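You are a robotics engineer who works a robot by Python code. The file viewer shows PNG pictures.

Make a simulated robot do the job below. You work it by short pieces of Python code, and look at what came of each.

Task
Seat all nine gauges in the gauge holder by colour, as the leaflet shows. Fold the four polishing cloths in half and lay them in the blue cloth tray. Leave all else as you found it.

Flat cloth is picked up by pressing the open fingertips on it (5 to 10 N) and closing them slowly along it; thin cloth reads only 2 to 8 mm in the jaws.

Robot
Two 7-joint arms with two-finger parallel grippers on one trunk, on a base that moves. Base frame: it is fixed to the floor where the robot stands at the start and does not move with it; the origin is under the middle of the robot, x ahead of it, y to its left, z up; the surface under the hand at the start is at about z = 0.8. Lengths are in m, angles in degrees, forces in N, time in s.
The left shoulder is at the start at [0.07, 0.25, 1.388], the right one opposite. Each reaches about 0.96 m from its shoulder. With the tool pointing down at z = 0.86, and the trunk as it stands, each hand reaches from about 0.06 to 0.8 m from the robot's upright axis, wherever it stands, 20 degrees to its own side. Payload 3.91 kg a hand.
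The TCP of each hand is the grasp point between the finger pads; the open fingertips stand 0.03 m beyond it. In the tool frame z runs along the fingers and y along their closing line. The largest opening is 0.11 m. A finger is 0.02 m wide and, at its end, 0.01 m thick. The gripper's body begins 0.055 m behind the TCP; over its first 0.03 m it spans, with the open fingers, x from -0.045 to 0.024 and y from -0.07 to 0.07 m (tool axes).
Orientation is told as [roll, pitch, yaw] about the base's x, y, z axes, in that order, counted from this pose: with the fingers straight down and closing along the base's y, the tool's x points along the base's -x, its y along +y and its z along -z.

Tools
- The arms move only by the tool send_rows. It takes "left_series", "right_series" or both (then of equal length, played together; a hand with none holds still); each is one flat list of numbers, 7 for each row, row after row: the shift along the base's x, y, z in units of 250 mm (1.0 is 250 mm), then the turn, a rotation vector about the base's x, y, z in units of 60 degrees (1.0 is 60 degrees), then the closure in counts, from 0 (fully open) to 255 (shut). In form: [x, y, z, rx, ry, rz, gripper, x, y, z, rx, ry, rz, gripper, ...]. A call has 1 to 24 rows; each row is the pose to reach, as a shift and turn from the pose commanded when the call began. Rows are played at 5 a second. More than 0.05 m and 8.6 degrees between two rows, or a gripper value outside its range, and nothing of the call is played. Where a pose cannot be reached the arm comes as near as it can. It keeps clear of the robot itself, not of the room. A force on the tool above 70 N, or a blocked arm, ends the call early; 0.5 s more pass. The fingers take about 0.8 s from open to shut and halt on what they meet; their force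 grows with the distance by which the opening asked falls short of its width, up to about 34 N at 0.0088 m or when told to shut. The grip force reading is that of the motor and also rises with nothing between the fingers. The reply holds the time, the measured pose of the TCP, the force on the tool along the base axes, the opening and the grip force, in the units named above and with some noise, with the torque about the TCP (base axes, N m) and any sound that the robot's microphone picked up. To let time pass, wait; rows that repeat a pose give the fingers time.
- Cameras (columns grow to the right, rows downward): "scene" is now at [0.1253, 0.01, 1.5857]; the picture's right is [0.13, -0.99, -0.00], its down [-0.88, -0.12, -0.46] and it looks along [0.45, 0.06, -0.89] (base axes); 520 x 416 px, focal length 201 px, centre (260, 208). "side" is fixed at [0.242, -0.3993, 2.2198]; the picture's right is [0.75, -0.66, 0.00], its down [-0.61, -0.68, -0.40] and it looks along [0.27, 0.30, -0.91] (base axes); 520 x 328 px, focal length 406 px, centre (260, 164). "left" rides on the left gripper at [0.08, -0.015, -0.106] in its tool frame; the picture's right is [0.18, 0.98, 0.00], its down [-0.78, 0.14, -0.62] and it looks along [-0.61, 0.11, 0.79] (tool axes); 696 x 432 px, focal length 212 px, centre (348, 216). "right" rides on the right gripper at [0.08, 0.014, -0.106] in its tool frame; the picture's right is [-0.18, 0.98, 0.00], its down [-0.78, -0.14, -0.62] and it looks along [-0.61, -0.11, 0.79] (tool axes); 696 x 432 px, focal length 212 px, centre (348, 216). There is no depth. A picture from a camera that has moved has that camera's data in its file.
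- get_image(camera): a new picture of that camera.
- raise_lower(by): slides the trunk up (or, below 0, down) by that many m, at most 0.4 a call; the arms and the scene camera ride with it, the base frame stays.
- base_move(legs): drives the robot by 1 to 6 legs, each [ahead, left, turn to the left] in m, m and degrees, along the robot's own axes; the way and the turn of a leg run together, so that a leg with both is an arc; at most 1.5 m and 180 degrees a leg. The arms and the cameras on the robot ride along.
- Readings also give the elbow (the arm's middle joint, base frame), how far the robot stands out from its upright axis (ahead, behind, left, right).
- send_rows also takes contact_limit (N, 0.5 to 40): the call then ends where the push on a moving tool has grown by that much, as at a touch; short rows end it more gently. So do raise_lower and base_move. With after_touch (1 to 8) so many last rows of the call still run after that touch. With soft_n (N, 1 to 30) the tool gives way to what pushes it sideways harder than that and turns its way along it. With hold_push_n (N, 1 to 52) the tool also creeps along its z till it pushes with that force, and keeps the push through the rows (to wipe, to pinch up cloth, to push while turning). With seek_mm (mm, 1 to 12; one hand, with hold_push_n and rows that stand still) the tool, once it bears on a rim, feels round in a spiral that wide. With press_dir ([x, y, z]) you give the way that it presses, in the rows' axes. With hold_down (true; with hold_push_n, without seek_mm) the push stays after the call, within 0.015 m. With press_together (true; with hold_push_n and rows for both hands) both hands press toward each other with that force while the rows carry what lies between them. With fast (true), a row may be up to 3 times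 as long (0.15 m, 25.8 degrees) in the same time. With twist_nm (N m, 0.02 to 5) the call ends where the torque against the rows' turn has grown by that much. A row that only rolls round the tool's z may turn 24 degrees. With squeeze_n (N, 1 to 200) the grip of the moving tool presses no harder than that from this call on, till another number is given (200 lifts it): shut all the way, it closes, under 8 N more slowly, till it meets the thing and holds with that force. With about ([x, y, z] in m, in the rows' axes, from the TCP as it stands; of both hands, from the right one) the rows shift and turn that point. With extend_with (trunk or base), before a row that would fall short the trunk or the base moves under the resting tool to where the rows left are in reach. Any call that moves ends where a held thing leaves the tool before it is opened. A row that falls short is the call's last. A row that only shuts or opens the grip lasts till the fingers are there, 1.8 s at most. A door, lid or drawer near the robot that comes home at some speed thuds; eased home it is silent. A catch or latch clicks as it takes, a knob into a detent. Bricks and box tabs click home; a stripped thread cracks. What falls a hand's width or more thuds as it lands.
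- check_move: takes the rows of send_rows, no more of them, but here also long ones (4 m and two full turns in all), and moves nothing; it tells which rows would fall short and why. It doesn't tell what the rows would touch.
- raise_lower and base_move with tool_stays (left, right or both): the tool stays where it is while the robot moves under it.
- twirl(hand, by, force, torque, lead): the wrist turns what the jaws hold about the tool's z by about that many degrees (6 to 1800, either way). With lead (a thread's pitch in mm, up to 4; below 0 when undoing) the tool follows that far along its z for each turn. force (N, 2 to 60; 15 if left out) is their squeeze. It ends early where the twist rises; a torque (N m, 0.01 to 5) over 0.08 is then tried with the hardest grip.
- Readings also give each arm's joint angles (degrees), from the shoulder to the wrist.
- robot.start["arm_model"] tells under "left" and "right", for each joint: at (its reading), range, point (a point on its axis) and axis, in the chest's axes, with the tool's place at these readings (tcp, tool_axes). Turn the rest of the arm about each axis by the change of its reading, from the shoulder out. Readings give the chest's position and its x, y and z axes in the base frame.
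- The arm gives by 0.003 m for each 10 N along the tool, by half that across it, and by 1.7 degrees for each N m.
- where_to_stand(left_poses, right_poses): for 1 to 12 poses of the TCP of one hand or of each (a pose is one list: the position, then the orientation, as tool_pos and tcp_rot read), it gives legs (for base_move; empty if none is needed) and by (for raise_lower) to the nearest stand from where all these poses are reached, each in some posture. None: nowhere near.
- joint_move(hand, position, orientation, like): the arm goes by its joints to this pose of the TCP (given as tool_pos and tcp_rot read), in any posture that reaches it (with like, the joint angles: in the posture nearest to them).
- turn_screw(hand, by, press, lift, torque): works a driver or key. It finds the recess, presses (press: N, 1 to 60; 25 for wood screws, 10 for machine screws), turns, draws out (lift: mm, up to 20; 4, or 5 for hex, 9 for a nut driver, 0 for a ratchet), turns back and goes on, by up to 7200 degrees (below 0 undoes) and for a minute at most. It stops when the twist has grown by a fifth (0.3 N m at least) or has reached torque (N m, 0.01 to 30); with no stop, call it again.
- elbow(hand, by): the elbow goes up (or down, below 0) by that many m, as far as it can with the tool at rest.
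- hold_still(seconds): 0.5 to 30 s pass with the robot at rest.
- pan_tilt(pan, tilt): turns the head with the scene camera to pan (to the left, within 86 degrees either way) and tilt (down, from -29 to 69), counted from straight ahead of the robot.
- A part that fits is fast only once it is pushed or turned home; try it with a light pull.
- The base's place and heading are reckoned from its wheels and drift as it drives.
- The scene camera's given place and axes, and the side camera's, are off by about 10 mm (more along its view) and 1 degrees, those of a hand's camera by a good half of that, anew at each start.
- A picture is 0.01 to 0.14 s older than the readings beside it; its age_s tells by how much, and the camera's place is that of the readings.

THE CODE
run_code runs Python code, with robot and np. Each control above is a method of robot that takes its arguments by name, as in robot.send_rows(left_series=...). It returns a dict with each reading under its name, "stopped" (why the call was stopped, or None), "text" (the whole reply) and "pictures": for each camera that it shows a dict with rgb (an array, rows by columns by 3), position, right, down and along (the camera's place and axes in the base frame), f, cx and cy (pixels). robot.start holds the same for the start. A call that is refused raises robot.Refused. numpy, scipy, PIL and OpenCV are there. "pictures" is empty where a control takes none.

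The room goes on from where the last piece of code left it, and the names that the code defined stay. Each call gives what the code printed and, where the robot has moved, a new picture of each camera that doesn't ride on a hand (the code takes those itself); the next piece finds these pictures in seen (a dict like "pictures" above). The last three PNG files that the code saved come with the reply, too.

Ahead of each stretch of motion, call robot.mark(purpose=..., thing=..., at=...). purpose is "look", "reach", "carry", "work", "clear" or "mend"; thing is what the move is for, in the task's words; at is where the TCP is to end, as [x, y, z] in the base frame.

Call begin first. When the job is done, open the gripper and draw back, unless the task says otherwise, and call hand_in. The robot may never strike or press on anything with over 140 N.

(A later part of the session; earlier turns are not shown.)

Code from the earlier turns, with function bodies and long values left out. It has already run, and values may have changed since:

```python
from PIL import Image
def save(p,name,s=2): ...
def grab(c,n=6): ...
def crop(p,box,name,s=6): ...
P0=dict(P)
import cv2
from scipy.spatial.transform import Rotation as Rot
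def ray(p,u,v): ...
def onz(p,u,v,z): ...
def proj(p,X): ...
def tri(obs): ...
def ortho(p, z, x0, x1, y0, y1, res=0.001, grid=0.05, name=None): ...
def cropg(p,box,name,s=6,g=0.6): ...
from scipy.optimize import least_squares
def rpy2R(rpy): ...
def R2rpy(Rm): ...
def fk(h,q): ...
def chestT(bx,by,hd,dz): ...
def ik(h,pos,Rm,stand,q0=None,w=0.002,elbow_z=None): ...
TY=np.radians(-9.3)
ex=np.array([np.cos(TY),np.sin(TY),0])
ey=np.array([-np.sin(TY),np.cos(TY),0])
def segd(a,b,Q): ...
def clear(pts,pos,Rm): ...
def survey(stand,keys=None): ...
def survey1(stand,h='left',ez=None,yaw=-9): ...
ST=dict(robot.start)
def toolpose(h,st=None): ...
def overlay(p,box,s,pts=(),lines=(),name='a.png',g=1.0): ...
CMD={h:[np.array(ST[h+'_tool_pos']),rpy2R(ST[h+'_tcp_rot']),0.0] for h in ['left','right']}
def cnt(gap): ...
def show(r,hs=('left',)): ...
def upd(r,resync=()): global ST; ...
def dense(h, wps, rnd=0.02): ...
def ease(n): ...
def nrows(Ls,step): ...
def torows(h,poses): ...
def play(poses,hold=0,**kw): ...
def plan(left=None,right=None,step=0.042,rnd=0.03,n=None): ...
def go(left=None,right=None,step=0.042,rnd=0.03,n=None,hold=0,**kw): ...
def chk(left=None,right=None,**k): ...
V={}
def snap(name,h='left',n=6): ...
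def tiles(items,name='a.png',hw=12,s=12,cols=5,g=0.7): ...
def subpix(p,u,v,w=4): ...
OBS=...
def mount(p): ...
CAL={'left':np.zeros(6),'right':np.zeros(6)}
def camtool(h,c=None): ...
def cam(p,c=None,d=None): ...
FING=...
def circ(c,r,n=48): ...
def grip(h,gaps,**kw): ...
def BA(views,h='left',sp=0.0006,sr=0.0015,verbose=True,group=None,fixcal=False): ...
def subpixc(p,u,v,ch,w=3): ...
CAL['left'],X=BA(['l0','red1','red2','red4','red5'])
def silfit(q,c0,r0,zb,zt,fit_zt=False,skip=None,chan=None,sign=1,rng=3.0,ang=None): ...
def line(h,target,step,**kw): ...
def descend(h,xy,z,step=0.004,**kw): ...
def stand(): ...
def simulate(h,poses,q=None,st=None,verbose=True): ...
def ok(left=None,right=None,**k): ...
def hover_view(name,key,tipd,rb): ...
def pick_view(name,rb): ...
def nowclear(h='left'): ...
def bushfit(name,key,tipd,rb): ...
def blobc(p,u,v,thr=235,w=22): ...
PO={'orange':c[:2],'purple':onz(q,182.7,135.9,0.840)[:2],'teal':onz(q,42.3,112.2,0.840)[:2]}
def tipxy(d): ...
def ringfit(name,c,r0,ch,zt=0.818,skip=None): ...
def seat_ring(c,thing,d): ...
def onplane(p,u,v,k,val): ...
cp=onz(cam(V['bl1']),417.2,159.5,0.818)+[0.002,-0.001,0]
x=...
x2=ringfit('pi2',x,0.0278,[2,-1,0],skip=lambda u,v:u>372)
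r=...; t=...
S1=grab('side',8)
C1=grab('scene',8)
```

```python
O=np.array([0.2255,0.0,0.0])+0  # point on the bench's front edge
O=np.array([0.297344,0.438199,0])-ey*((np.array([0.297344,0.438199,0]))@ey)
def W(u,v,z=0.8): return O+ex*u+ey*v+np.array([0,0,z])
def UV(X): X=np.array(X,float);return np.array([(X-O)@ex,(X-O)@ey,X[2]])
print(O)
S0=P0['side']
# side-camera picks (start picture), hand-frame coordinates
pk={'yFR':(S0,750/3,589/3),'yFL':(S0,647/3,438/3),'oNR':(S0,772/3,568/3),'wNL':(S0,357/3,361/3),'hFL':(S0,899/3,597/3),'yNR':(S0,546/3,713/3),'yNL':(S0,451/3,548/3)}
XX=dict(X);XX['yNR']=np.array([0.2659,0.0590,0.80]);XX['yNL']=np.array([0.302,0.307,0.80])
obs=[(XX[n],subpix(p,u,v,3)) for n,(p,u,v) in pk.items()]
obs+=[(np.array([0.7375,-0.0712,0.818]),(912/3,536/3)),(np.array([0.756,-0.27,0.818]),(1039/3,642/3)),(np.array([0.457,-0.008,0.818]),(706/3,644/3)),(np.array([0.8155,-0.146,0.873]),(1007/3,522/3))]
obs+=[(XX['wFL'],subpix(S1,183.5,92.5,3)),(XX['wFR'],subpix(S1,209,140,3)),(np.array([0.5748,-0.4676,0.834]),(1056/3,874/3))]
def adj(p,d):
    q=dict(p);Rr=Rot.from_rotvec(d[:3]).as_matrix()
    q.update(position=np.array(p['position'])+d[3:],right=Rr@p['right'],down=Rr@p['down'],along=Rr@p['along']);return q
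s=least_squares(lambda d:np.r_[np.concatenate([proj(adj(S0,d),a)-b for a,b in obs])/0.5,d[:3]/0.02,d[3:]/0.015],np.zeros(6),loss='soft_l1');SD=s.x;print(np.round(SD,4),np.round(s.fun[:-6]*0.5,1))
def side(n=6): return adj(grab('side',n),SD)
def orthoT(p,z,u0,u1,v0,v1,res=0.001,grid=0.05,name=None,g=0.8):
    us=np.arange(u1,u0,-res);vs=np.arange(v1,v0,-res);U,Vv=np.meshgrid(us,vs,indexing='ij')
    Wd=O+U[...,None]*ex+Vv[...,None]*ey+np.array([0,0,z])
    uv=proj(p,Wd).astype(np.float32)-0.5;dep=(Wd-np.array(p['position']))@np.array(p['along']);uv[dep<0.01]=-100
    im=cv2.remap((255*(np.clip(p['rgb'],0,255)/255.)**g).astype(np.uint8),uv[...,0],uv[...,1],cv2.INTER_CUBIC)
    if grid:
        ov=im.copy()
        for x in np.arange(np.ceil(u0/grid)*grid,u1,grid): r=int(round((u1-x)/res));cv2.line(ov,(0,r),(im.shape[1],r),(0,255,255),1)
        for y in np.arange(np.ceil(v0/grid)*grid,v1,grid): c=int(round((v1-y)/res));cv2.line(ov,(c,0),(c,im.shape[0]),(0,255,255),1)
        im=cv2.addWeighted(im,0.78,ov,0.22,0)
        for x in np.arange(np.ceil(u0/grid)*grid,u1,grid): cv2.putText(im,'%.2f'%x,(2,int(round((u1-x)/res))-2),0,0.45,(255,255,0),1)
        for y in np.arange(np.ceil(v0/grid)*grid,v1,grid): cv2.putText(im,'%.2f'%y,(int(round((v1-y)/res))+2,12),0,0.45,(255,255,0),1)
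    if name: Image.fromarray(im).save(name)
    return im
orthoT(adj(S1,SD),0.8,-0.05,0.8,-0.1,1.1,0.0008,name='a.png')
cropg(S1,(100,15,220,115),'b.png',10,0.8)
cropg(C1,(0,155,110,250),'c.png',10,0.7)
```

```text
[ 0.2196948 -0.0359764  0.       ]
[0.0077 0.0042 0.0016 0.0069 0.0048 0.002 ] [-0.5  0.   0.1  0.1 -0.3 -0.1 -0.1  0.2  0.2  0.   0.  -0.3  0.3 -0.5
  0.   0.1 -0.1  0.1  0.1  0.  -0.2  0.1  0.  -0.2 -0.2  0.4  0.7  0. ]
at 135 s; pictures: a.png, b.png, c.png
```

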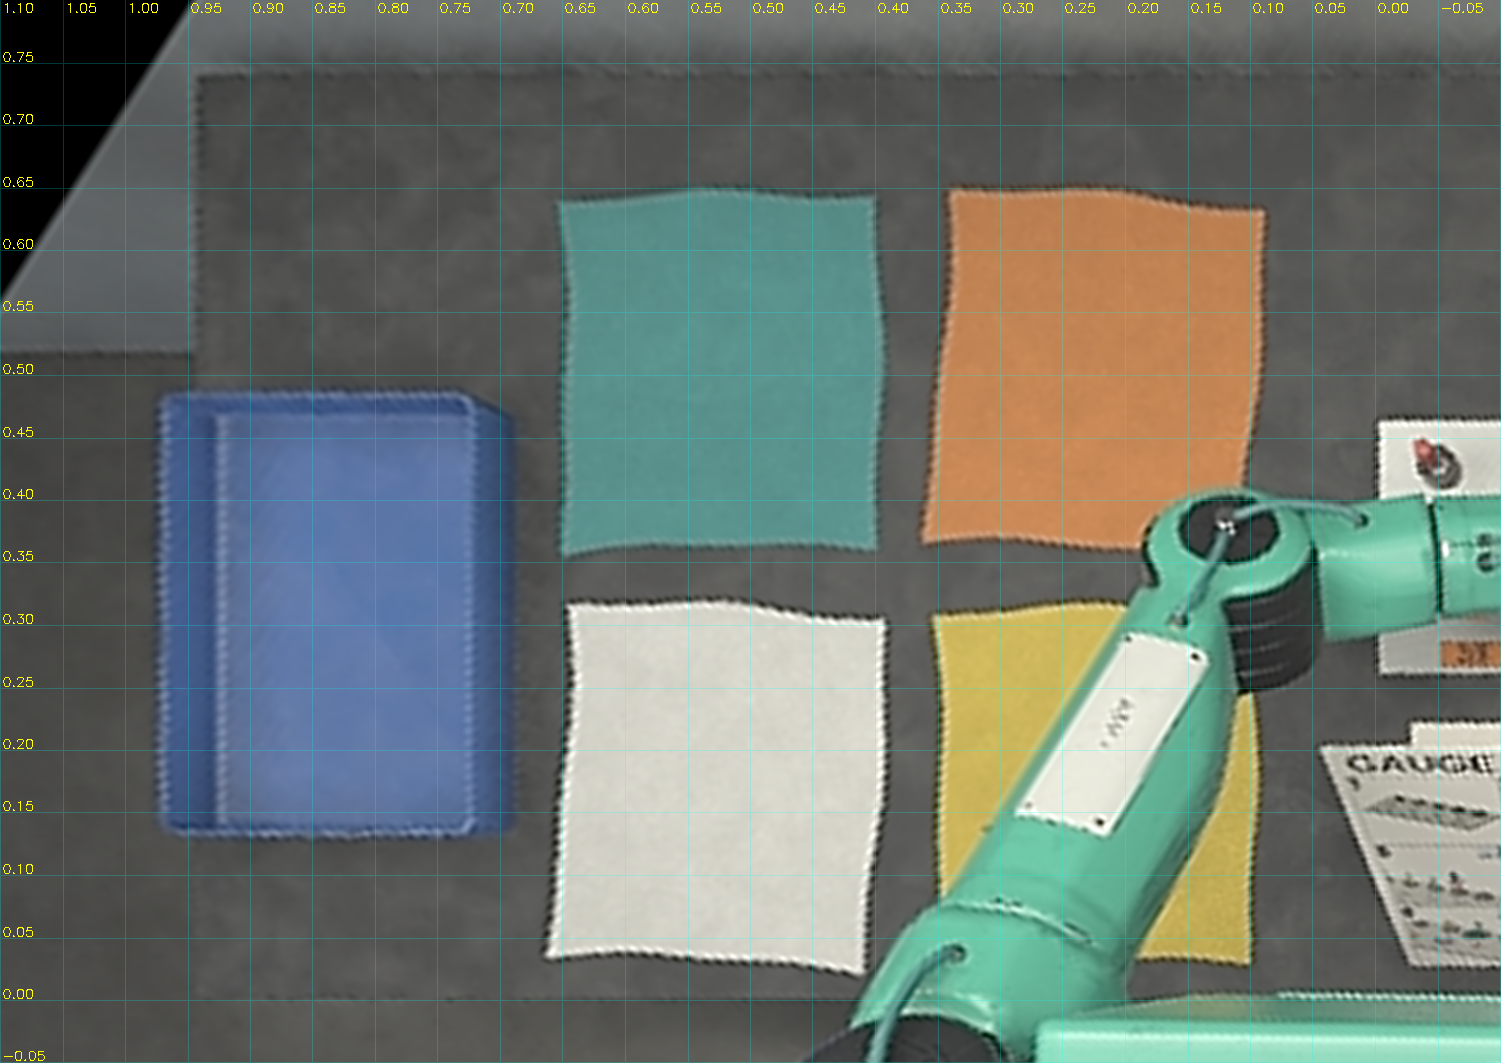

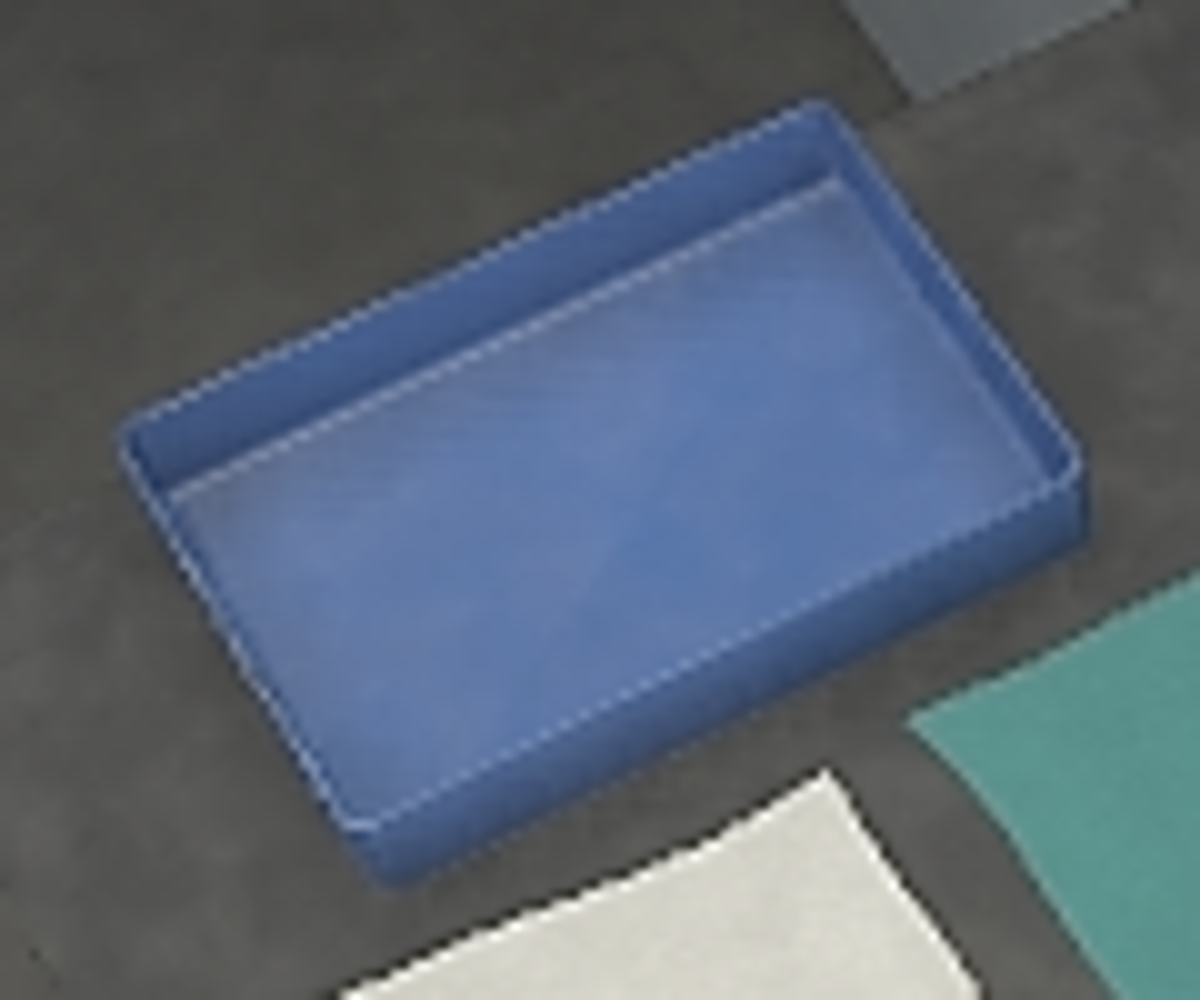

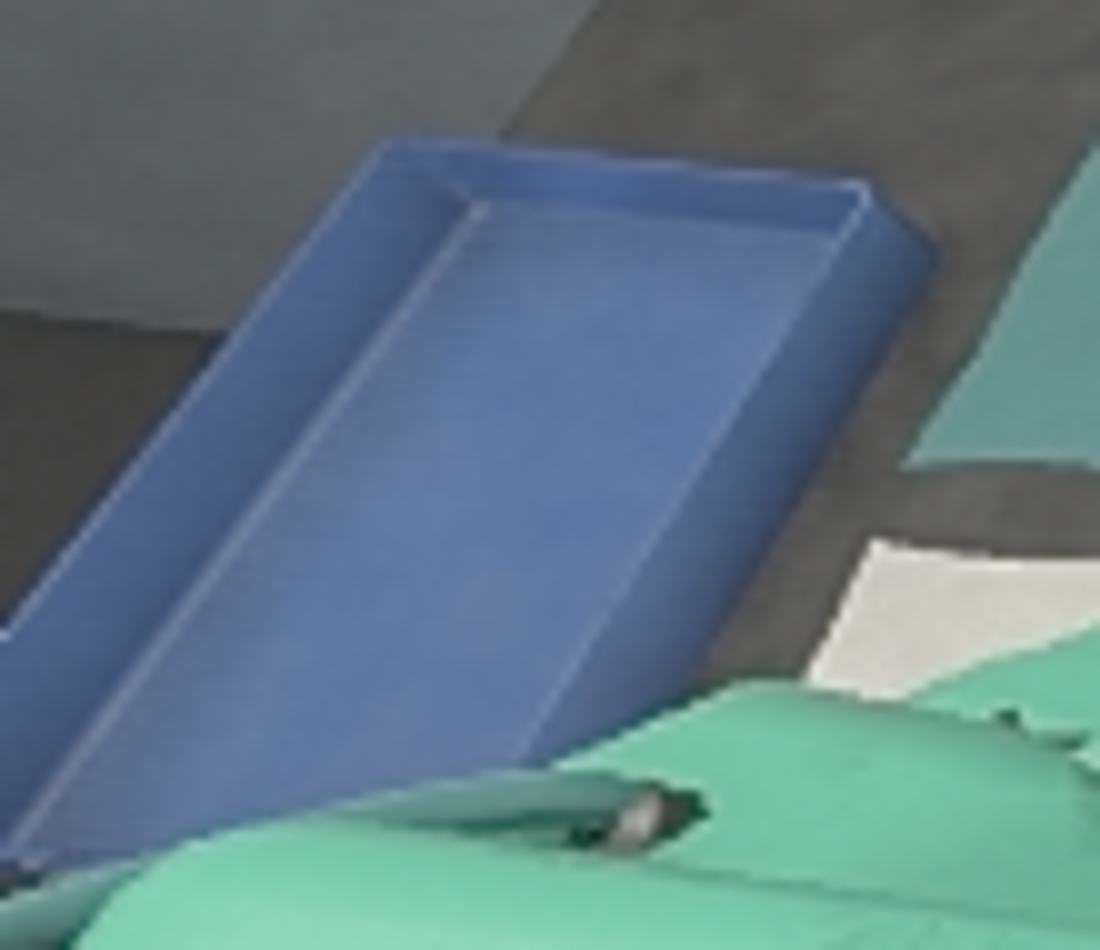

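```python
YT=np.degrees(TY)
def standT(u,v,hd,dz=0.0): p=W(u,v);return (p[0],p[1],YT+hd,dz)
def segseg(a,b,c,d):
    return min(segd(a,b,c+np.linspace(0,1,25)[:,None]*(d-c)),segd(c,d,a+np.linspace(0,1,25)[:,None]*(b-a)))
def caps(pts,pos,Rm):
    pos=np.array(pos);camp=pos+Rm@np.array([0.08,0,-0.106])
    return [(pts[1],pts[3],0.06),(pts[3],pts[5],0.052),(pts[5],pos+Rm@[0,0,-0.06],0.05),(camp,camp+Rm@[-0.04,0,-0.03],0.025)]
def armarm(cl,cr): return min(segseg(a,b,c,d)-r1-r2 for a,b,r1 in cl for c,d,r2 in cr)
QL=np.array([50,45,-90,110,50,-75,70.]);QR=np.array([45,45,-65,110,-125,85,-125.])
def pair(st,ul,ur,v,z,roll=0,ql=None,qr=None,lab=''):
    Rm=Rot.from_rotvec(ex*np.radians(roll)).as_matrix()@rpy2R([0,0,YT]);s=lab.ljust(9);C_=[];Q=[]
    for h,u,q0 in (('left',ul,QL if ql is None else ql),('right',ur,QR if qr is None else qr)):
        pos=W(u,v,z);q,e,er,pts=ik(h,pos,Rm,st,q0=q0);C_.append(caps(pts,pos,Rm));Q.append(q)
        s+=' | %s e%.3f el%s leaf %.2f'%(np.round(q).astype(int),e,np.round(UV(pts[3]),2),clear(pts,pos,Rm)[0])
    print(s,'| arms %.3f'%armarm(*C_));return Q
print('now',UV([*stand()[:2],0]))
for uv in ((60+490/8,200+295/8),(60+1010/8,200+460/8),(60+740/8,200+425/8)):
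    o,d=ray(P0['scene'],*uv);print('leg ray at u=0.03/0.07',[np.round(UV(o+d*((W(uu,0)-o)@ex)/(d@ex)),3) for uu in (0.03,0.07)])
for hd in (20,30):
  for ub in (-0.17,-0.22):
    print('--- hd',hd,'ub',ub)
    for lab,vb,ul,ur,v in (('yellow',0.15,0.07,0.27,0.224),('orange',0.15,0.405,0.605,0.224),('white',0.45,0.07,0.27,0.525),('tray',0.56,0.2,0.4,0.87)):
        for z in (0.83,1.02): pair(standT(ub,vb,hd,-0.05),ul,ur,v,z,lab=lab)
```

```text
now [-0.12110031 -0.18431658  0.        ]
leg ray at u=0.03/0.07 [array([0.03 , 0.909, 0.476]), array([0.07 , 1.178, 0.137])]
leg ray at u=0.03/0.07 [array([0.03 , 0.488, 0.494]), array([0.07 , 0.629, 0.16 ])]
leg ray at u=0.03/0.07 [array([0.03 , 0.889, 0.133]), array([ 0.07 ,  1.152, -0.311])]
--- hd 20 ub -0.17
yellow    | [  40   17 -101  115   36  -89   82] e0.000 el[0.01 0.59 1.04] leaf 0.20 | [  33   27  -70  102 -140   90  -94] e0.000 el[ 0.23 -0.14  1.04] leaf -0.03 | arms 0.045
yellow    | [  56   12  -91  133   60 -106   97] e0.000 el[0.1  0.58 1.12] leaf 0.21 | [  47   28  -64  119 -122  109  -83] e0.000 el[ 0.3  -0.13  1.1 ] leaf 0.04 | arms 0.045
orange    | [ 56  -6 -88  56  59 -76  45] e0.000 el[0.14 0.46 1.12] leaf 0.29 | [  59    8  -64   29 -123   73 -142] e0.000 el[0.32 0.02 1.14] leaf 0.08 | arms 0.024
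orange    | [ 69  -1 -82  75  68 -93  54] e0.000 el[0.17 0.51 1.2 ] leaf 0.29 | [  67   20  -61   56 -119   94 -130] e0.000 el[ 0.36 -0.05  1.2 ] leaf 0.13 | arms 0.044
white     | [  40   18 -101  115   36  -89   82] e0.000 el[0.01 0.89 1.04] leaf 0.50 | [  34   27  -70  102 -140   90  -94] e0.000 el[0.23 0.16 1.04] leaf 0.13 | arms 0.045
white     | [  56   12  -91  133   60 -106   97] e0.000 el[0.1  0.88 1.12] leaf 0.51 | [  47   28  -64  119 -122  109  -83] e0.000 el[0.3  0.17 1.1 ] leaf 0.17 | arms 0.045
tray      | [ 52  40 -93 104  54 -72  51] e0.000 el[-0.03  1.13  1.14] leaf 0.84 | [  54  -11  -70   38 -132   77 -112] e0.000 el[0.25 0.54 1.11] leaf 0.44 | arms 0.045
tray      | [ 65  45 -83 121  70 -90  55] e0.000 el[-0.03  1.16  1.22] leaf 0.85 | [  63   -4  -66   62 -126   98 -102] e0.000 el[0.3  0.51 1.17] leaf 0.43 | arms 0.045
--- hd 20 ub -0.22
yellow    | [ 44  15 -99 109  41 -87  78] e0.000 el[-0.02  0.58  1.05] leaf 0.20 | [  37   27  -69   96 -136   87  -99] e0.000 el[ 0.2  -0.14  1.05] leaf -0.05 | arms 0.045
yellow    | [  59   12  -89  127   62 -103   91] e0.000 el[0.06 0.59 1.14] leaf 0.21 | [  50   29  -63  113 -121  106  -89] e0.000 el[ 0.26 -0.13  1.12] leaf 0.03 | arms 0.045
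orange    | [ 58 -14 -85  37  60 -73  35] e0.000 el[0.11 0.41 1.14] leaf 0.28 | [  65    0  -73    6 -109   63 -154] e0.015 el[0.27 0.08 1.18] leaf 0.11 | arms 0.000
orange    | [ 71  -6 -80  61  68 -91  46] e0.000 el[0.13 0.48 1.21] leaf 0.29 | [  71   13  -61   37 -120   90 -140] e0.000 el[ 0.31 -0.    1.22] leaf 0.13 | arms 0.017
white     | [ 44  16 -99 109  41 -87  78] e0.000 el[-0.02  0.88  1.06] leaf 0.50 | [  37   27  -69   96 -136   87  -99] e0.000 el[0.2  0.16 1.05] leaf 0.13 | arms 0.045
white     | [  59   13  -89  127   62 -102   91] e0.000 el[0.06 0.89 1.14] leaf 0.51 | [  50   29  -63  113 -121  106  -89] e0.000 el[0.26 0.17 1.12] leaf 0.16 | arms 0.045
tray      | [ 54  35 -91  96  57 -73  47] e0.000 el[-0.05  1.11  1.14] leaf 0.84 | [  60  -20  -68   13 -128   70 -126] e0.000 el[0.18 0.6  1.16] leaf 0.47 | arms 0.045
tray      | [ 67  40 -82 113  71 -90  51] e0.000 el[-0.05  1.15  1.22] leaf 0.85 | [  67   -6  -65   51 -125   95 -110] e0.000 el[0.26 0.53 1.19] leaf 0.45 | arms 0.045
--- hd 30 ub -0.17
yellow    | [  42   10 -103  110   39  -89   76] e0.000 el[-0.03  0.58  1.04] leaf 0.20 | [  29   37  -66  109 -139   87  -87] e0.000 el[ 0.27 -0.15  1.05] leaf 0.00 | arms 0.045
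yellow    | [  57    5  -93  128   61 -105   90] e0.000 el[0.05 0.58 1.12] leaf 0.21 | [  44   40  -60  127 -120  106  -77] e0.000 el[ 0.33 -0.13  1.12] leaf 0.07 | arms 0.045
orange    | [ 55 -20 -90  42  59 -74  36] e0.001 el[0.11 0.42 1.13] leaf 0.28 | [  52   27  -61   49 -121   75 -132] e0.000 el[ 0.35 -0.03  1.12] leaf 0.09 | arms 0.045
orange    | [ 69 -14 -82  64  66 -92  46] e0.000 el[0.14 0.48 1.2 ] leaf 0.29 | [  61   36  -58   70 -117   95 -124] e0.000 el[ 0.38 -0.07  1.19] leaf 0.13 | arms 0.045
white     | [  42   11 -103  110   39  -89   76] e0.000 el[-0.03  0.88  1.04] leaf 0.50 | [  29   37  -66  109 -139   87  -87] e0.000 el[0.27 0.16 1.05] leaf 0.15 | arms 0.045
white     | [  58    5  -93  128   61 -105   90] e0.000 el[0.05 0.88 1.12] leaf 0.51 | [  44   40  -60  126 -120  106  -77] e0.000 el[0.33 0.17 1.12] leaf 0.20 | arms 0.045
tray      | [ 54  28 -94  97  56 -75  45] e0.000 el[-0.06  1.11  1.13] leaf 0.84 | [  50    5  -67   55 -132   81 -104] e0.000 el[0.3  0.52 1.09] leaf 0.44 | arms 0.045
tray      | [ 67  32 -84 113  70 -92  50] e0.000 el[-0.05  1.14  1.21] leaf 0.85 | [  61   10  -63   75 -124  101  -96] e0.000 el[0.35 0.51 1.15] leaf 0.44 | arms 0.045
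--- hd 30 ub -0.22
yellow    | [  45    8 -101  104   43  -87   72] e0.000 el[-0.06  0.57  1.05] leaf 0.20 | [  32   38  -65  103 -135   85  -93] e0.000 el[ 0.24 -0.14  1.07] leaf -0.01 | arms 0.045
yellow    | [  60    4  -91  121   63 -102   84] e0.000 el[0.01 0.58 1.14] leaf 0.21 | [  46   42  -59  121 -118  104  -84] e0.000 el[ 0.29 -0.14  1.13] leaf 0.06 | arms 0.045
orange    | [ 57 -20 -90  39  61 -68  33] e0.024 el[0.06 0.42 1.14] leaf 0.28 | [  58   19  -60   27 -120   72 -145] e0.000 el[0.31 0.04 1.15] leaf 0.09 | arms 0.052
orange    | [ 76 -20 -90  49  77 -84  39] e0.003 el[0.1  0.45 1.25] leaf 0.29 | [  65   31  -58   56 -117   93 -132] e0.000 el[ 0.34 -0.04  1.2 ] leaf 0.13 | arms 0.043
white     | [  45    8 -101  104   43  -87   72] e0.000 el[-0.06  0.87  1.05] leaf 0.50 | [  32   38  -65  103 -135   85  -93] e0.000 el[0.24 0.16 1.07] leaf 0.14 | arms 0.045
white     | [  60    4  -91  121   63 -102   84] e0.000 el[0.01 0.88 1.14] leaf 0.51 | [  46   42  -59  120 -118  104  -84] e0.000 el[0.29 0.16 1.13] leaf 0.17 | arms 0.045
tray      | [ 56  23 -92  88  58 -75  40] e0.000 el[-0.08  1.09  1.13] leaf 0.84 | [  54    3  -66   44 -129   78 -112] e0.000 el[0.25 0.54 1.11] leaf 0.46 | arms 0.045
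tray      | [ 68  27 -83 104  71 -91  46] e0.000 el[-0.07  1.12  1.21] leaf 0.85 | [  63   10  -62   66 -123   98 -103] e0.000 el[0.3  0.51 1.17] leaf 0.45 | arms 0.045
at 135 s; pictures: none, as the robot has not moved
```

```python
def legs_to(u,v,hd):
    bx,by,h0,_=stand();x1,y1,h1,_=standT(u,v,hd);th=np.radians(h1-h0)
    d=Rot.from_euler('z',-h0,degrees=True).apply([x1-bx,y1-by,0]);d=Rot.from_euler('z',-th/2).apply(d)
    if abs(th)>1e-6: d=d*(th/2)/np.sin(th/2)
    return [[float(d[0]),float(d[1]),float(h1-h0)]]
t=CMD['left'][0];tgt=W(0.33,0.03,0.98)
w=[([t[0],t[1],0.90],None,0.07),([0.52,-0.36,0.96],None,None),(tgt,[0,0,YT-25],0.05)]
simulate('left',plan(w)['left'])
if ok(w):
    robot.mark(purpose='clear',thing='pink ring gauge',at=list(map(float,tgt)))
    r=go(w);show(r);nowclear()
    p=snap('holder_done');save(p,'a.png')
    lg=legs_to(-0.17,0.2,25);print(lg)
    robot.mark(purpose='reach',thing='yellow polishing cloth',at=list(map(float,W(0.07,0.224,0.83))))
    r=upd(robot.base_move(legs=lg),['left','right']);show(r,('left','right'))
    S2=side(8);cropg(S2,(0,100,260,328),'b.png',5,0.6)
    p=snap('rr1','right');save(p,'c.png')
```

```text
min clear arm 0.063 cam 0.051 body 0.103, max err 0.0000; end q [ 65.  51. -97. 117.  64. -75.  46.] elbow [0.474 0.287 1.276]
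t=137.9 stopped=None
 left pos [0.5507, -0.0586, 0.9808] rot [-0.1, 0.1, -34.3] F [-0.1, 0.1, 0.3] T [0.0, -0.02, 0.0] gap 0.051 grip 0.0 elbow [0.4709, 0.2899, 1.2749] q [64.9, 51.5, -96.0, 117.4, 63.6, -75.1, 46.1] 
 chest [0.0737, -0.1988, 1.3892] [0.0704, -0.1983, -10.1] ["left joints allow a turn about the tool's z of: [230.0, -130.0]"]
arm/cam clearance to leaflet (np.float64(0.111), np.float64(0.095))
[[0.03302490172302892, 0.38930936994970955, 25.799999999999997]]
t=140.5 stopped=None
 left pos [0.4568, 0.5234, 0.9812] rot [0.0, 0.1, -8.6] F [-0.3, 0.0, 0.4] T [-0.01, -0.05, 0.01] gap 0.051 grip 0.0 elbow [0.234, 0.806, 1.2751] q [64.9, 51.4, -95.9, 117.4, 63.6, -75.1, 46.2]
 right pos [0.6425, -0.1116, 1.1249] rot [-0.1, 0.1, 15.2] F [0.2, 0.0, 0.1] T [0.0, 0.02, 0.0] gap 0.11 grip 0.1 elbow [0.3928, -0.386, 1.3401] q [49.3, 79.5, -56.7, 117.4, -99.4, 87.1, -143.8] 
 chest [0.0872, 0.1909, 1.3893] [0.0809, 0.1896, 15.4] []
at 140 s; pictures: scene, side, a.png, b.png, c.png
```

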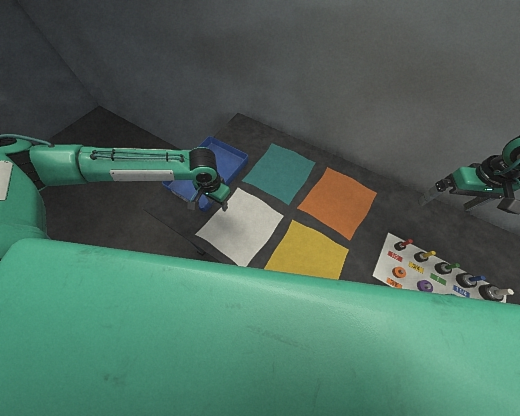

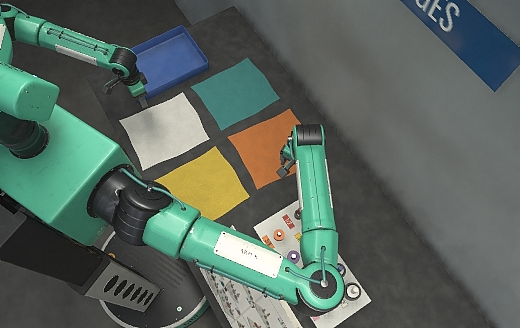

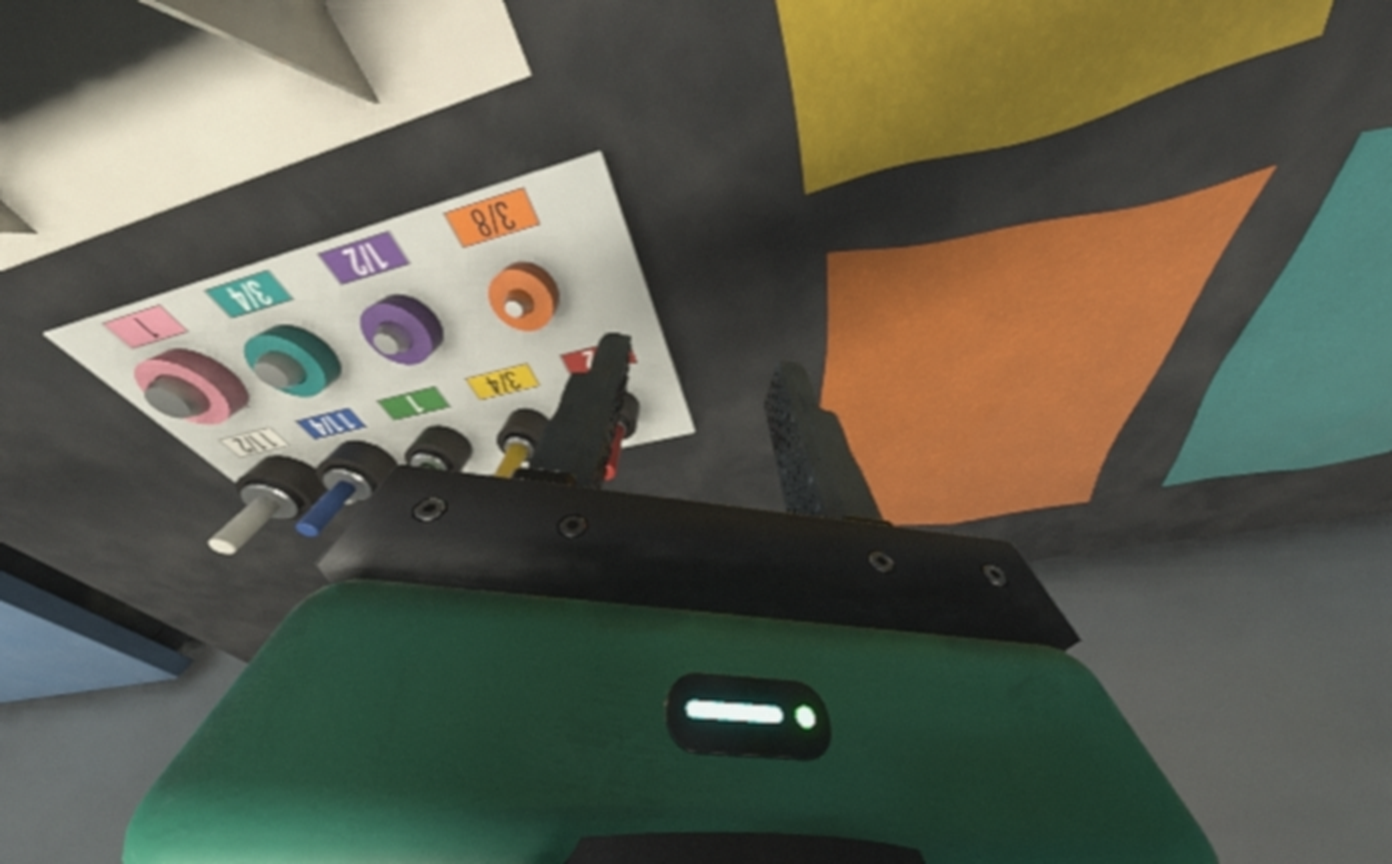

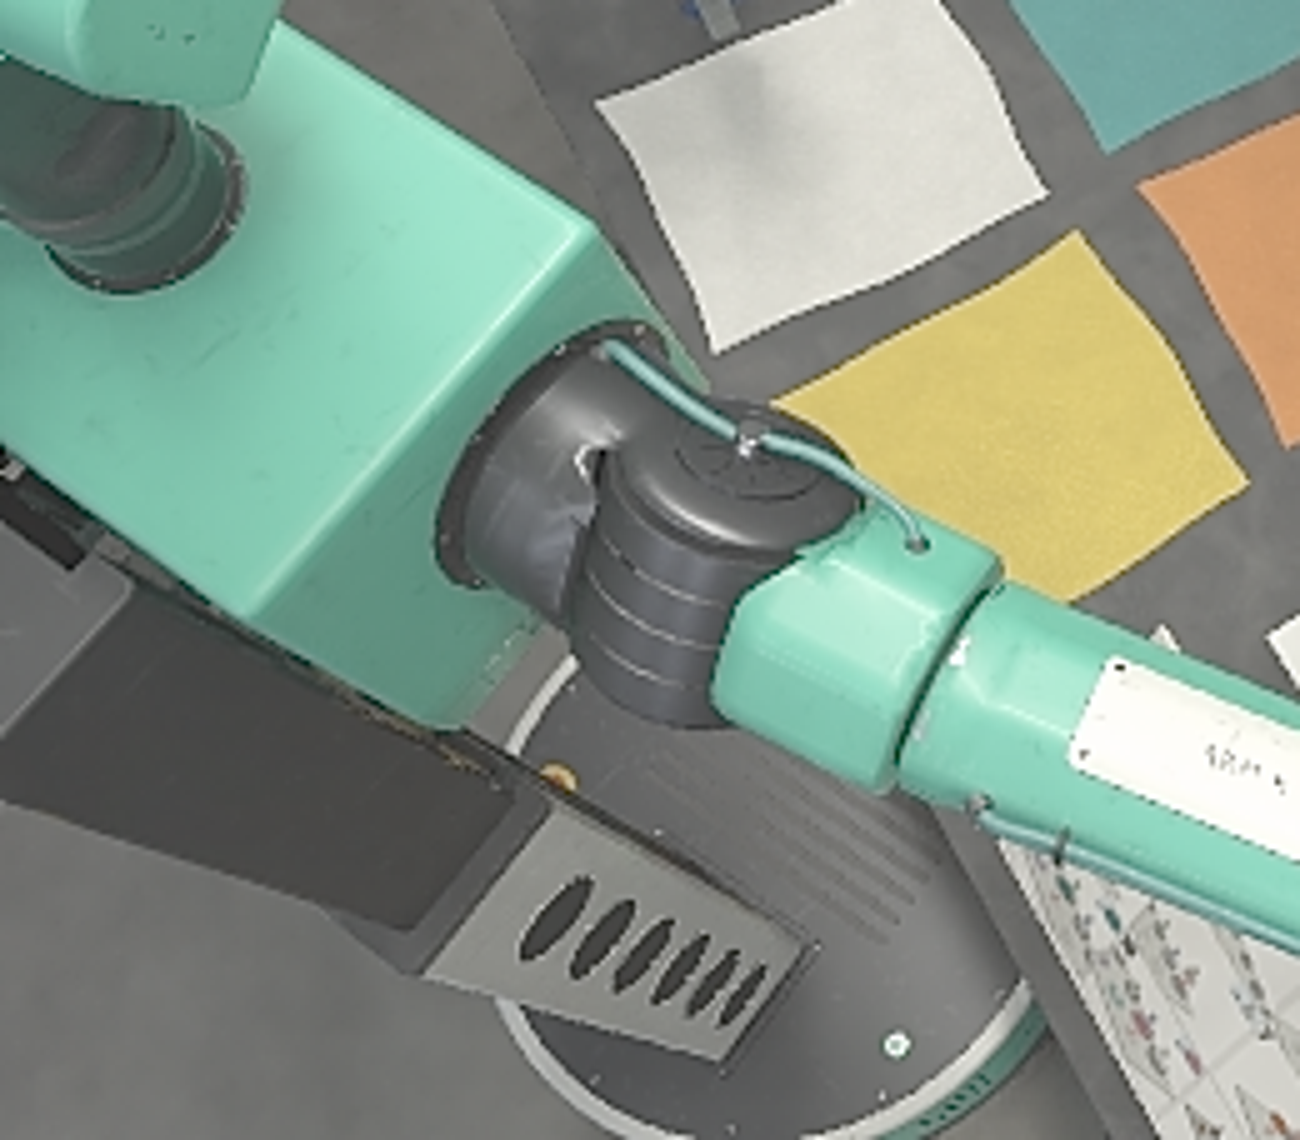

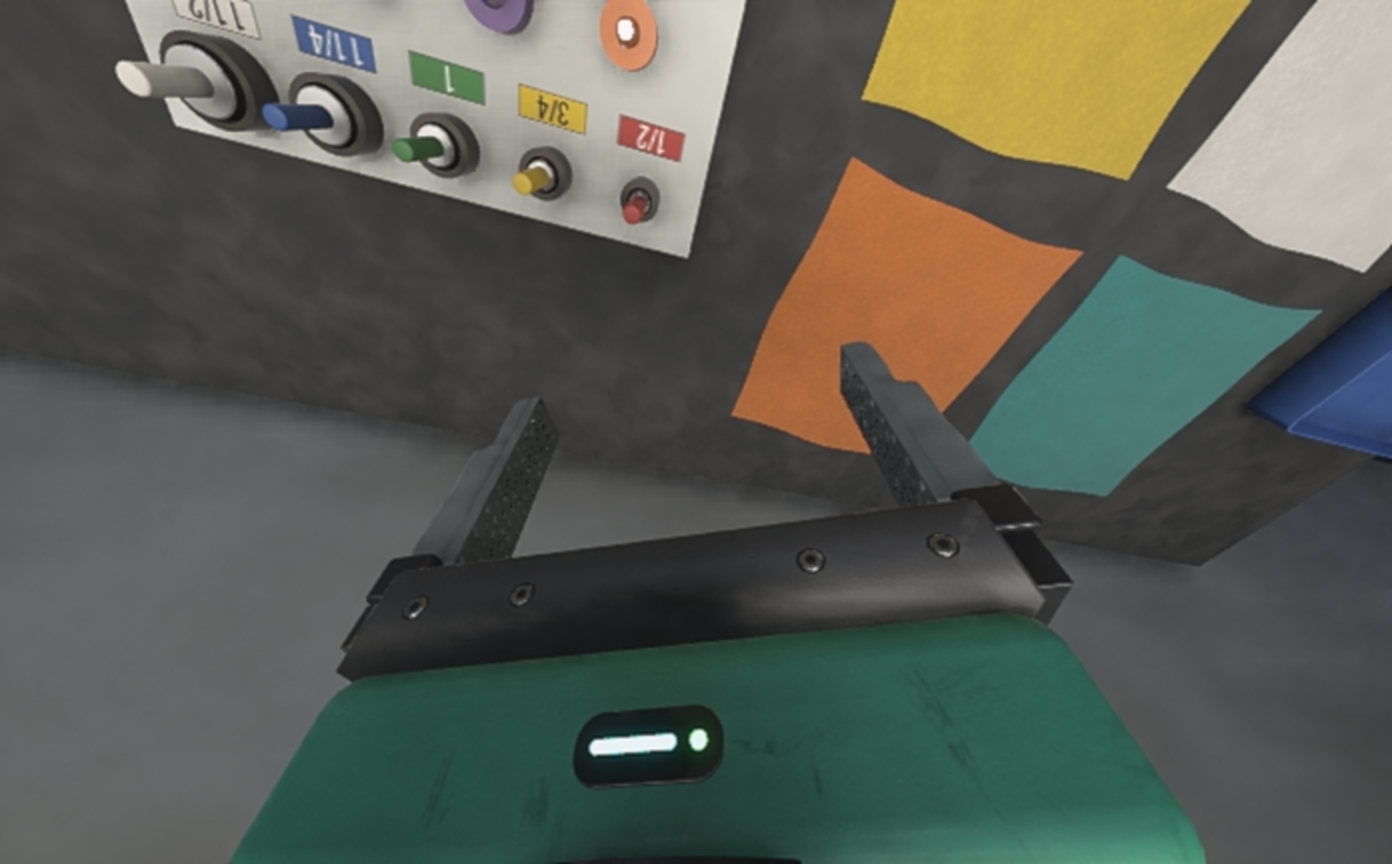

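```python
r0,r1=V['r0'],V['rr1']
FING['right']=[(0.11,1,-1,270.8,198.8),(0.11,1,1,419.8,172.6),(0.11,-1,-1,280,217),(0.11,-1,1,420,195)]
OBS['r0']={'yFR':subpix(r0,461.5,150),'yFL':subpix(r0,635,142),'oNR':subpix(r0,460,173),'oNL':subpix(r0,611,178),'wFR':subpix(r0,662,138),'hFL':subpix(r0,384.5,231),'labR1':subpixc(r0,341.5,189.5,2),'labR2':subpixc(r0,373.5,189,2),'labY1':subpixc(r0,294,190.5,2)}
OBS['rr1']={'yFR':subpix(r1,431,49),'yFL':subpix(r1,564,90),'oNR':subpix(r1,426,78.5),'oNL':subpix(r1,542,126),'wFR':subpix(r1,583,93.5),'hFL':subpix(r1,344.5,129),'labR1':subpixc(r1,309.5,57,2),'labR2':subpixc(r1,343,65.5,2),'labY1':subpixc(r1,259.5,42,2)}
def f(x):
    e=[]
    for k,d in (('r0',x[6:12]),('rr1',x[12:18])):
        q=cam(V[k],x[:6],d);e+=[(proj(q,X[n])-OBS[k][n])/0.5 for n in OBS[k] if n in X]
    ct=camtool('right',x[:6]);e+=[(proj(ct,[sx*0.0095,sy*(g+0.0012)/2,0.03])-[u,v])/0.5 for g,sx,sy,u,v in FING['right']]
    return np.r_[np.concatenate(e),x[:3]/0.012,x[3:6]/0.005,x[6:9]/0.005,x[9:12]/0.005,x[12:15]/0.006,x[15:18]/0.006]
s=least_squares(f,np.zeros(18),loss='soft_l1');CAL['right']=s.x[:6];print(np.round(s.x,4),s.cost)
tiles([(r0,u,v,'f') for g,sx,sy,u,v in FING['right']],cols=4,s=10,g=0.5)
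pl=snap('ll1');save(pl,'b.png')
st=stand();print(UV([*st[:2],0]))
Rd=rpy2R([0,0,YT])
for q3 in (-80,-95,-110):
    q0=np.array([55,45,q3,105,-115,70,-100.])
    for lab,st_,pos in (('yel hov',st,W(0.27,0.224,0.9)),('yel',st,W(0.27,0.224,0.83)),('yel up',st,W(0.27,0.3,1.02)),('tray',standT(-0.17,0.55,25),W(0.4,0.87,0.84)),('orange',standT(-0.13,0.2,25),W(0.605,0.224,0.83))):
        q0,e,er,pts=ik('right',pos,Rd,st_,q0=q0);print(lab,np.round(q0),round(e,4),np.round(UV(pts[3]),2),clear(pts,pos,Rd)[0])
```

```text
[ 0.007  -0.0023  0.0097  0.0042  0.0045  0.0004 -0.0006  0.0009 -0.0011
  0.0008 -0.0005 -0.0049 -0.0007 -0.0003  0.0042  0.0028 -0.001  -0.0026] 4.601892584926942
[-0.17342445  0.20018159  0.        ]
yel hov [  47.   42.  -88.  112. -130.   78.  -82.] 0.0 [ 0.31 -0.13  1.18] 0.089
yel [  43.   39.  -90.  103. -134.   71.  -84.] 0.0 [ 0.29 -0.12  1.15] 0.063
yel up [  57.   34.  -82.  116. -119.   92.  -76.] 0.0 [ 0.35 -0.06  1.21] 0.145
tray [  56.   -7.  -83.   35. -119.   69. -109.] 0.0 [0.27 0.55 1.17] 0.462
orange [  54.   28.  -79.   52. -112.   66. -129.] 0.0 [ 0.38 -0.02  1.18] 0.144
yel hov [  52.   42.  -94.  112. -128.   75.  -79.] 0.0 [ 0.32 -0.13  1.2 ] 0.105
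yel [  48.   39.  -97.  103. -132.   68.  -81.] 0.0 [ 0.31 -0.11  1.17] 0.079
yel up [  63.   34.  -88.  116. -116.   88.  -73.] 0.0 [ 0.36 -0.06  1.23] 0.168
tray [  57.   -7.  -88.   35. -115.   68. -109.] 0.0 [0.27 0.55 1.18] 0.464
orange [  56.   28.  -84.   52. -108.   64. -128.] 0.0 [ 0.39 -0.02  1.19] 0.153
yel hov [  58.   42. -101.  112. -126.   71.  -76.] 0.0 [ 0.34 -0.12  1.22] 0.12
yel [  53.   38. -103.  103. -130.   65.  -78.] 0.0 [ 0.33 -0.1   1.19] 0.094
yel up [  68.   34.  -94.  116. -114.   83.  -71.] 0.0 [ 0.37 -0.05  1.26] 0.19
tray [  59.   -7.  -92.   35. -110.   66. -108.] 0.0 [0.28 0.56 1.19] 0.465
orange [  58.   28.  -89.   52. -105.   62. -128.] 0.0 [ 0.39 -0.02  1.2 ] 0.161
at 140 s; pictures: a.png, b.png
```

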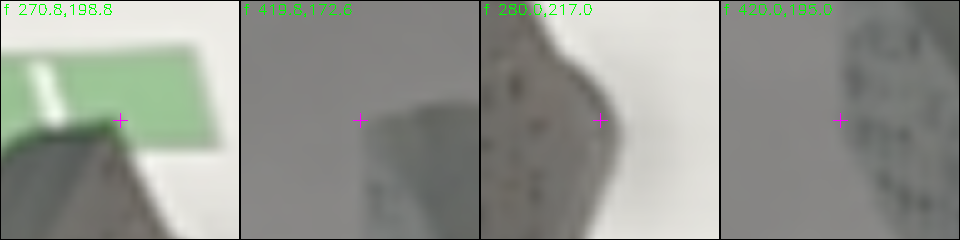

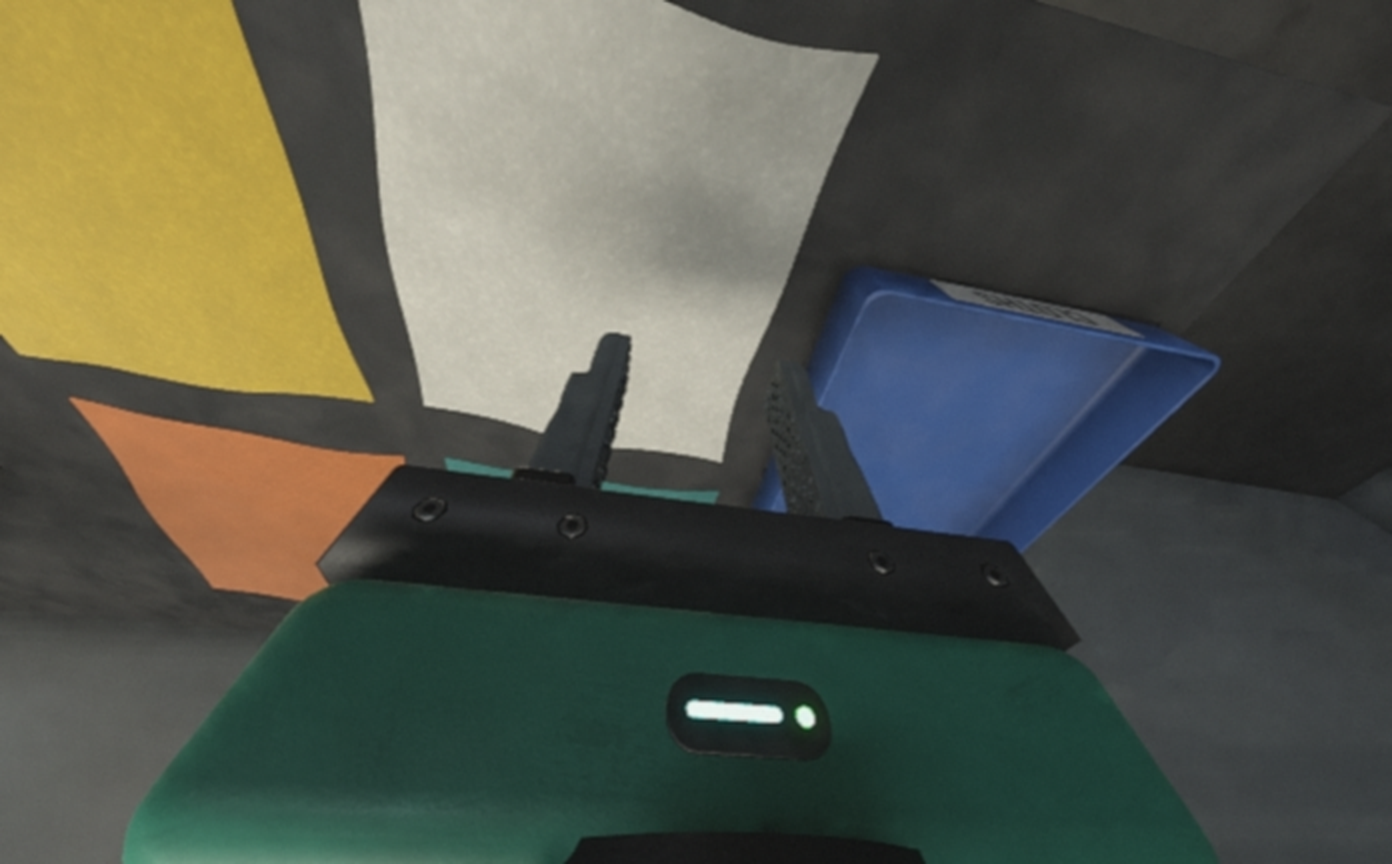

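```python
def cmask(im,col):
    a=im.astype(float);r,g,b=a[...,0],a[...,1],a[...,2]
    if col=='yellow': m=(g-b>45)&(r-g<45)&(r>g-10)
    if col=='orange': m=(r-g>38)&(g-b>15)
    if col=='teal': m=(g-r>25)&(g-b<16)&(b-g<12)
    if col=='white': m=(a.min(2)>150)&(a.max(2)-a.min(2)<35)
    return m
def outline(p,col,seed,z=0.801,res=0.001):
    u0,u1,v0,v1=-0.05,0.75,0.0,1.0
    im=orthoT(p,z,u0,u1,v0,v1,res,grid=0);m=cmask(im,col).astype(np.uint8);m=cv2.morphologyEx(m,cv2.MORPH_OPEN,np.ones((5,5)))
    n,l=cv2.connectedComponents(m);k=l[int((u1-seed[0])/res),int((v1-seed[1])/res)];rr,cc=np.nonzero(l==k)
    U,Vv=u1-rr*res,v1-cc*res;um=U.mean();us=np.arange(um-0.12,um+0.121,0.01)
    lo=np.array([Vv[abs(U-u)<0.002].min() for u in us]);hi=np.array([Vv[abs(U-u)<0.002].max() for u in us])
    a,b=np.polyfit(us-um,(lo+hi)/2,1);mid=abs(Vv-b)<0.02
    print(col,'centre u %.4f v %.4f slope %.3f width %.3f; mid u %.3f..%.3f'%(um,b,a,(hi-lo).mean(),np.percentile(U[mid],0.5),np.percentile(U[mid],99.5)),'mid dev',np.round(((lo+hi)/2-b)[::3]*1000).tolist())
    return um,b,a
CL={'yellow':outline(adj(S0,SD),'yellow',(0.17,0.22)),'orange':outline(adj(S0,SD),'orange',(0.5,0.22)),'white':outline(adj(S1,SD),'white',(0.17,0.52)),'teal':outline(adj(S1,SD),'teal',(0.5,0.52))}
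q=cam(V['ll1'])
for n,uv in {'wNL':(439.5,27.5),'wFL':(362,231),'wFR':(212,203),'yFL':(187.5,201),'yFR':(9,177),'oNR':(34,199)}.items():
    a=UV(onz(q,*subpix(q,*uv),0.801));print(n,np.round(a[:2],4),np.round((a-UV(X[n]))[:2],4))
Rc,tc=chestT(*stand());qa=np.array(ST['right_joint angles']);qb,e,er,pts=ik('right',W(0.27,0.224,0.93),Rd,stand(),q0=np.array([60,43,-101,114,-124,73,-75.]));print(np.round(qb))
for a in np.linspace(0,1,7):
    tp,Rm,pts=fk('right',qa+(qb-qa)*a);print(np.round(UV(Rc@tp+tc),3),np.round(R2rpy(Rc@Rm)),clear(pts@Rc.T+tc,Rc@tp+tc,Rc@Rm))
```

```text
yellow centre u 0.1722 v 0.2218 slope 0.003 width 0.250; mid u 0.034..0.316 mid dev [2.0, -2.0, 2.0, -0.0, -1.0, -2.0, -2.0, 1.0, 4.0]
orange centre u 0.5021 v 0.2219 slope -0.092 width 0.249; mid u 0.365..0.645 mid dev [13.0, 10.0, 6.0, 2.0, -1.0, -5.0, -6.0, -7.0, -8.0]
white centre u 0.1730 v 0.5230 slope -0.075 width 0.250; mid u 0.035..0.317 mid dev [11.0, 9.0, 5.0, 1.0, -1.0, -4.0, -5.0, -6.0, -5.0]
teal centre u 0.5031 v 0.5222 slope -0.004 width 0.251; mid u 0.365..0.647 mid dev [2.0, 1.0, 1.0, -0.0, -2.0, -3.0, -2.0, 1.0, 3.0]
wNL [0.0327 0.6608] [-0.0008 -0.0005]
wFL [0.3174 0.6454] [ 0.0007 -0.0007]
wFR [0.3025 0.3928] [-0.0006  0.0009]
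yFL [0.3065 0.3535] [-0.0005 -0.0003]
yFR [0.3105 0.1041] [-0.0014  0.0023]
oNR [0.3481 0.1131] [-0.0008  0.0011]
[  61.   43. -101.  116. -124.   73.  -75.]
[ 0.425 -0.009  1.129] [-0. -0. 15.] (np.float64(0.205), np.float64(0.214))
[0.412 0.035 1.085] [ 1.  1. 10.] (np.float64(0.192), np.float64(0.178))
[0.392 0.079 1.046] [1. 2. 5.] (np.float64(0.188), np.float64(0.158))
[0.367 0.121 1.011] [0. 2. 0.] (np.float64(0.179), np.float64(0.156))
[0.338 0.16  0.98 ] [ 0.  2. -3.] (np.float64(0.158), np.float64(0.171))
[0.305 0.195 0.954] [-0.  1. -7.] (np.float64(0.143), np.float64(0.196))
[0.27  0.224 0.93 ] [ 0.  0. -9.] (np.float64(0.135), np.float64(0.224))
at 140 s; pictures: none, as the robot has not moved
```

```python
def fl(a): return [float(x) for x in a]
uc,vc,sl=CL['yellow'];uc=0.175
pL,pR=W(uc-0.1,vc,0.85),W(uc+0.1,vc,0.85)
robot.mark(purpose='reach',thing='yellow polishing cloth',at=fl(W(uc+0.1,vc,0.83)))
r=upd(robot.joint_move(hand='right',position=fl(W(uc+0.1,vc,0.93)),orientation=[0,0,YT],like=fl(qb)),['right']);show(r,('right',))
CMD['right'][1]=Rd
lw=[(W(uc-0.1,vc+0.06,0.89),[0,0,YT],0.056),(pL,None,0.056)];rw=[(pR,[0,0,YT],0.056)]
simulate('left',plan(lw)['left']);simulate('right',plan(right=rw)['right'])
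if ok(lw,rw):
    robot.mark(purpose='reach',thing='yellow polishing cloth',at=fl(W(uc-0.1,vc,0.83)))
    r=go(lw,rw);show(r,('left','right'));nowclear('right')
    a=snap('yl1','left');b=snap('yr1','right')
    Image.fromarray(np.vstack([a['rgb'],b['rgb']]).astype(np.uint8)).resize((1044,1296)).save('a.png')
```

```text
t=142.6 stopped=None
 right pos [0.5267, 0.1385, 0.9301] rot [-0.3, 0.1, -9.1] F [0.1, 0.0, -0.2] T [-0.01, 0.03, 0.0] gap 0.11 grip 0.1 elbow [0.537, -0.214, 1.2359] q [60.0, 43.9, -99.9, 116.3, -124.3, 74.0, -76.0] 
 chest [0.0872, 0.1941, 1.3895] [0.081, 0.1895, 15.4] []
min clear arm 0.201 cam 0.243 body 0.181, max err 0.0000; end q [  41.    6. -107.  103.   38.  -85.   83.] elbow [0.329 0.538 1.087]
min clear arm 0.102 cam 0.225 body 0.203, max err 0.0000; end q [  54.   40. -102.  105. -129.   67.  -78.] elbow [ 0.527 -0.196  1.199]
t=145.6 stopped=None
 left pos [0.3285, 0.1722, 0.8494] rot [-0.1, 0.0, -9.4] F [0.1, 0.0, 0.5] T [-0.01, 0.02, 0.01] gap 0.054 grip 0.1 elbow [0.329, 0.5411, 1.0848] q [41.4, 5.6, -106.8, 103.6, 37.7, -85.3, 83.0]
 right pos [0.5266, 0.138, 0.8498] rot [-0.2, 0.2, -9.2] F [0.0, 0.1, 0.2] T [-0.01, 0.0, 0.01] gap 0.0571 grip 0.0 elbow [0.5271, -0.197, 1.1989] q [53.9, 40.2, -102.2, 106.4, -129.3, 67.0, -77.8] 
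 chest [0.087, 0.1924, 1.3889] [0.081, 0.1895, 15.4] ["left joints allow a turn about the tool's z of: [290.0, -150.0]", "right joints allow a turn about the tool's z of: [290.0, -120.0]"]
arm/cam clearance to leaflet (np.float64(0.1), np.float64(0.229))
at 146 s; pictures: scene, side, a.png
```

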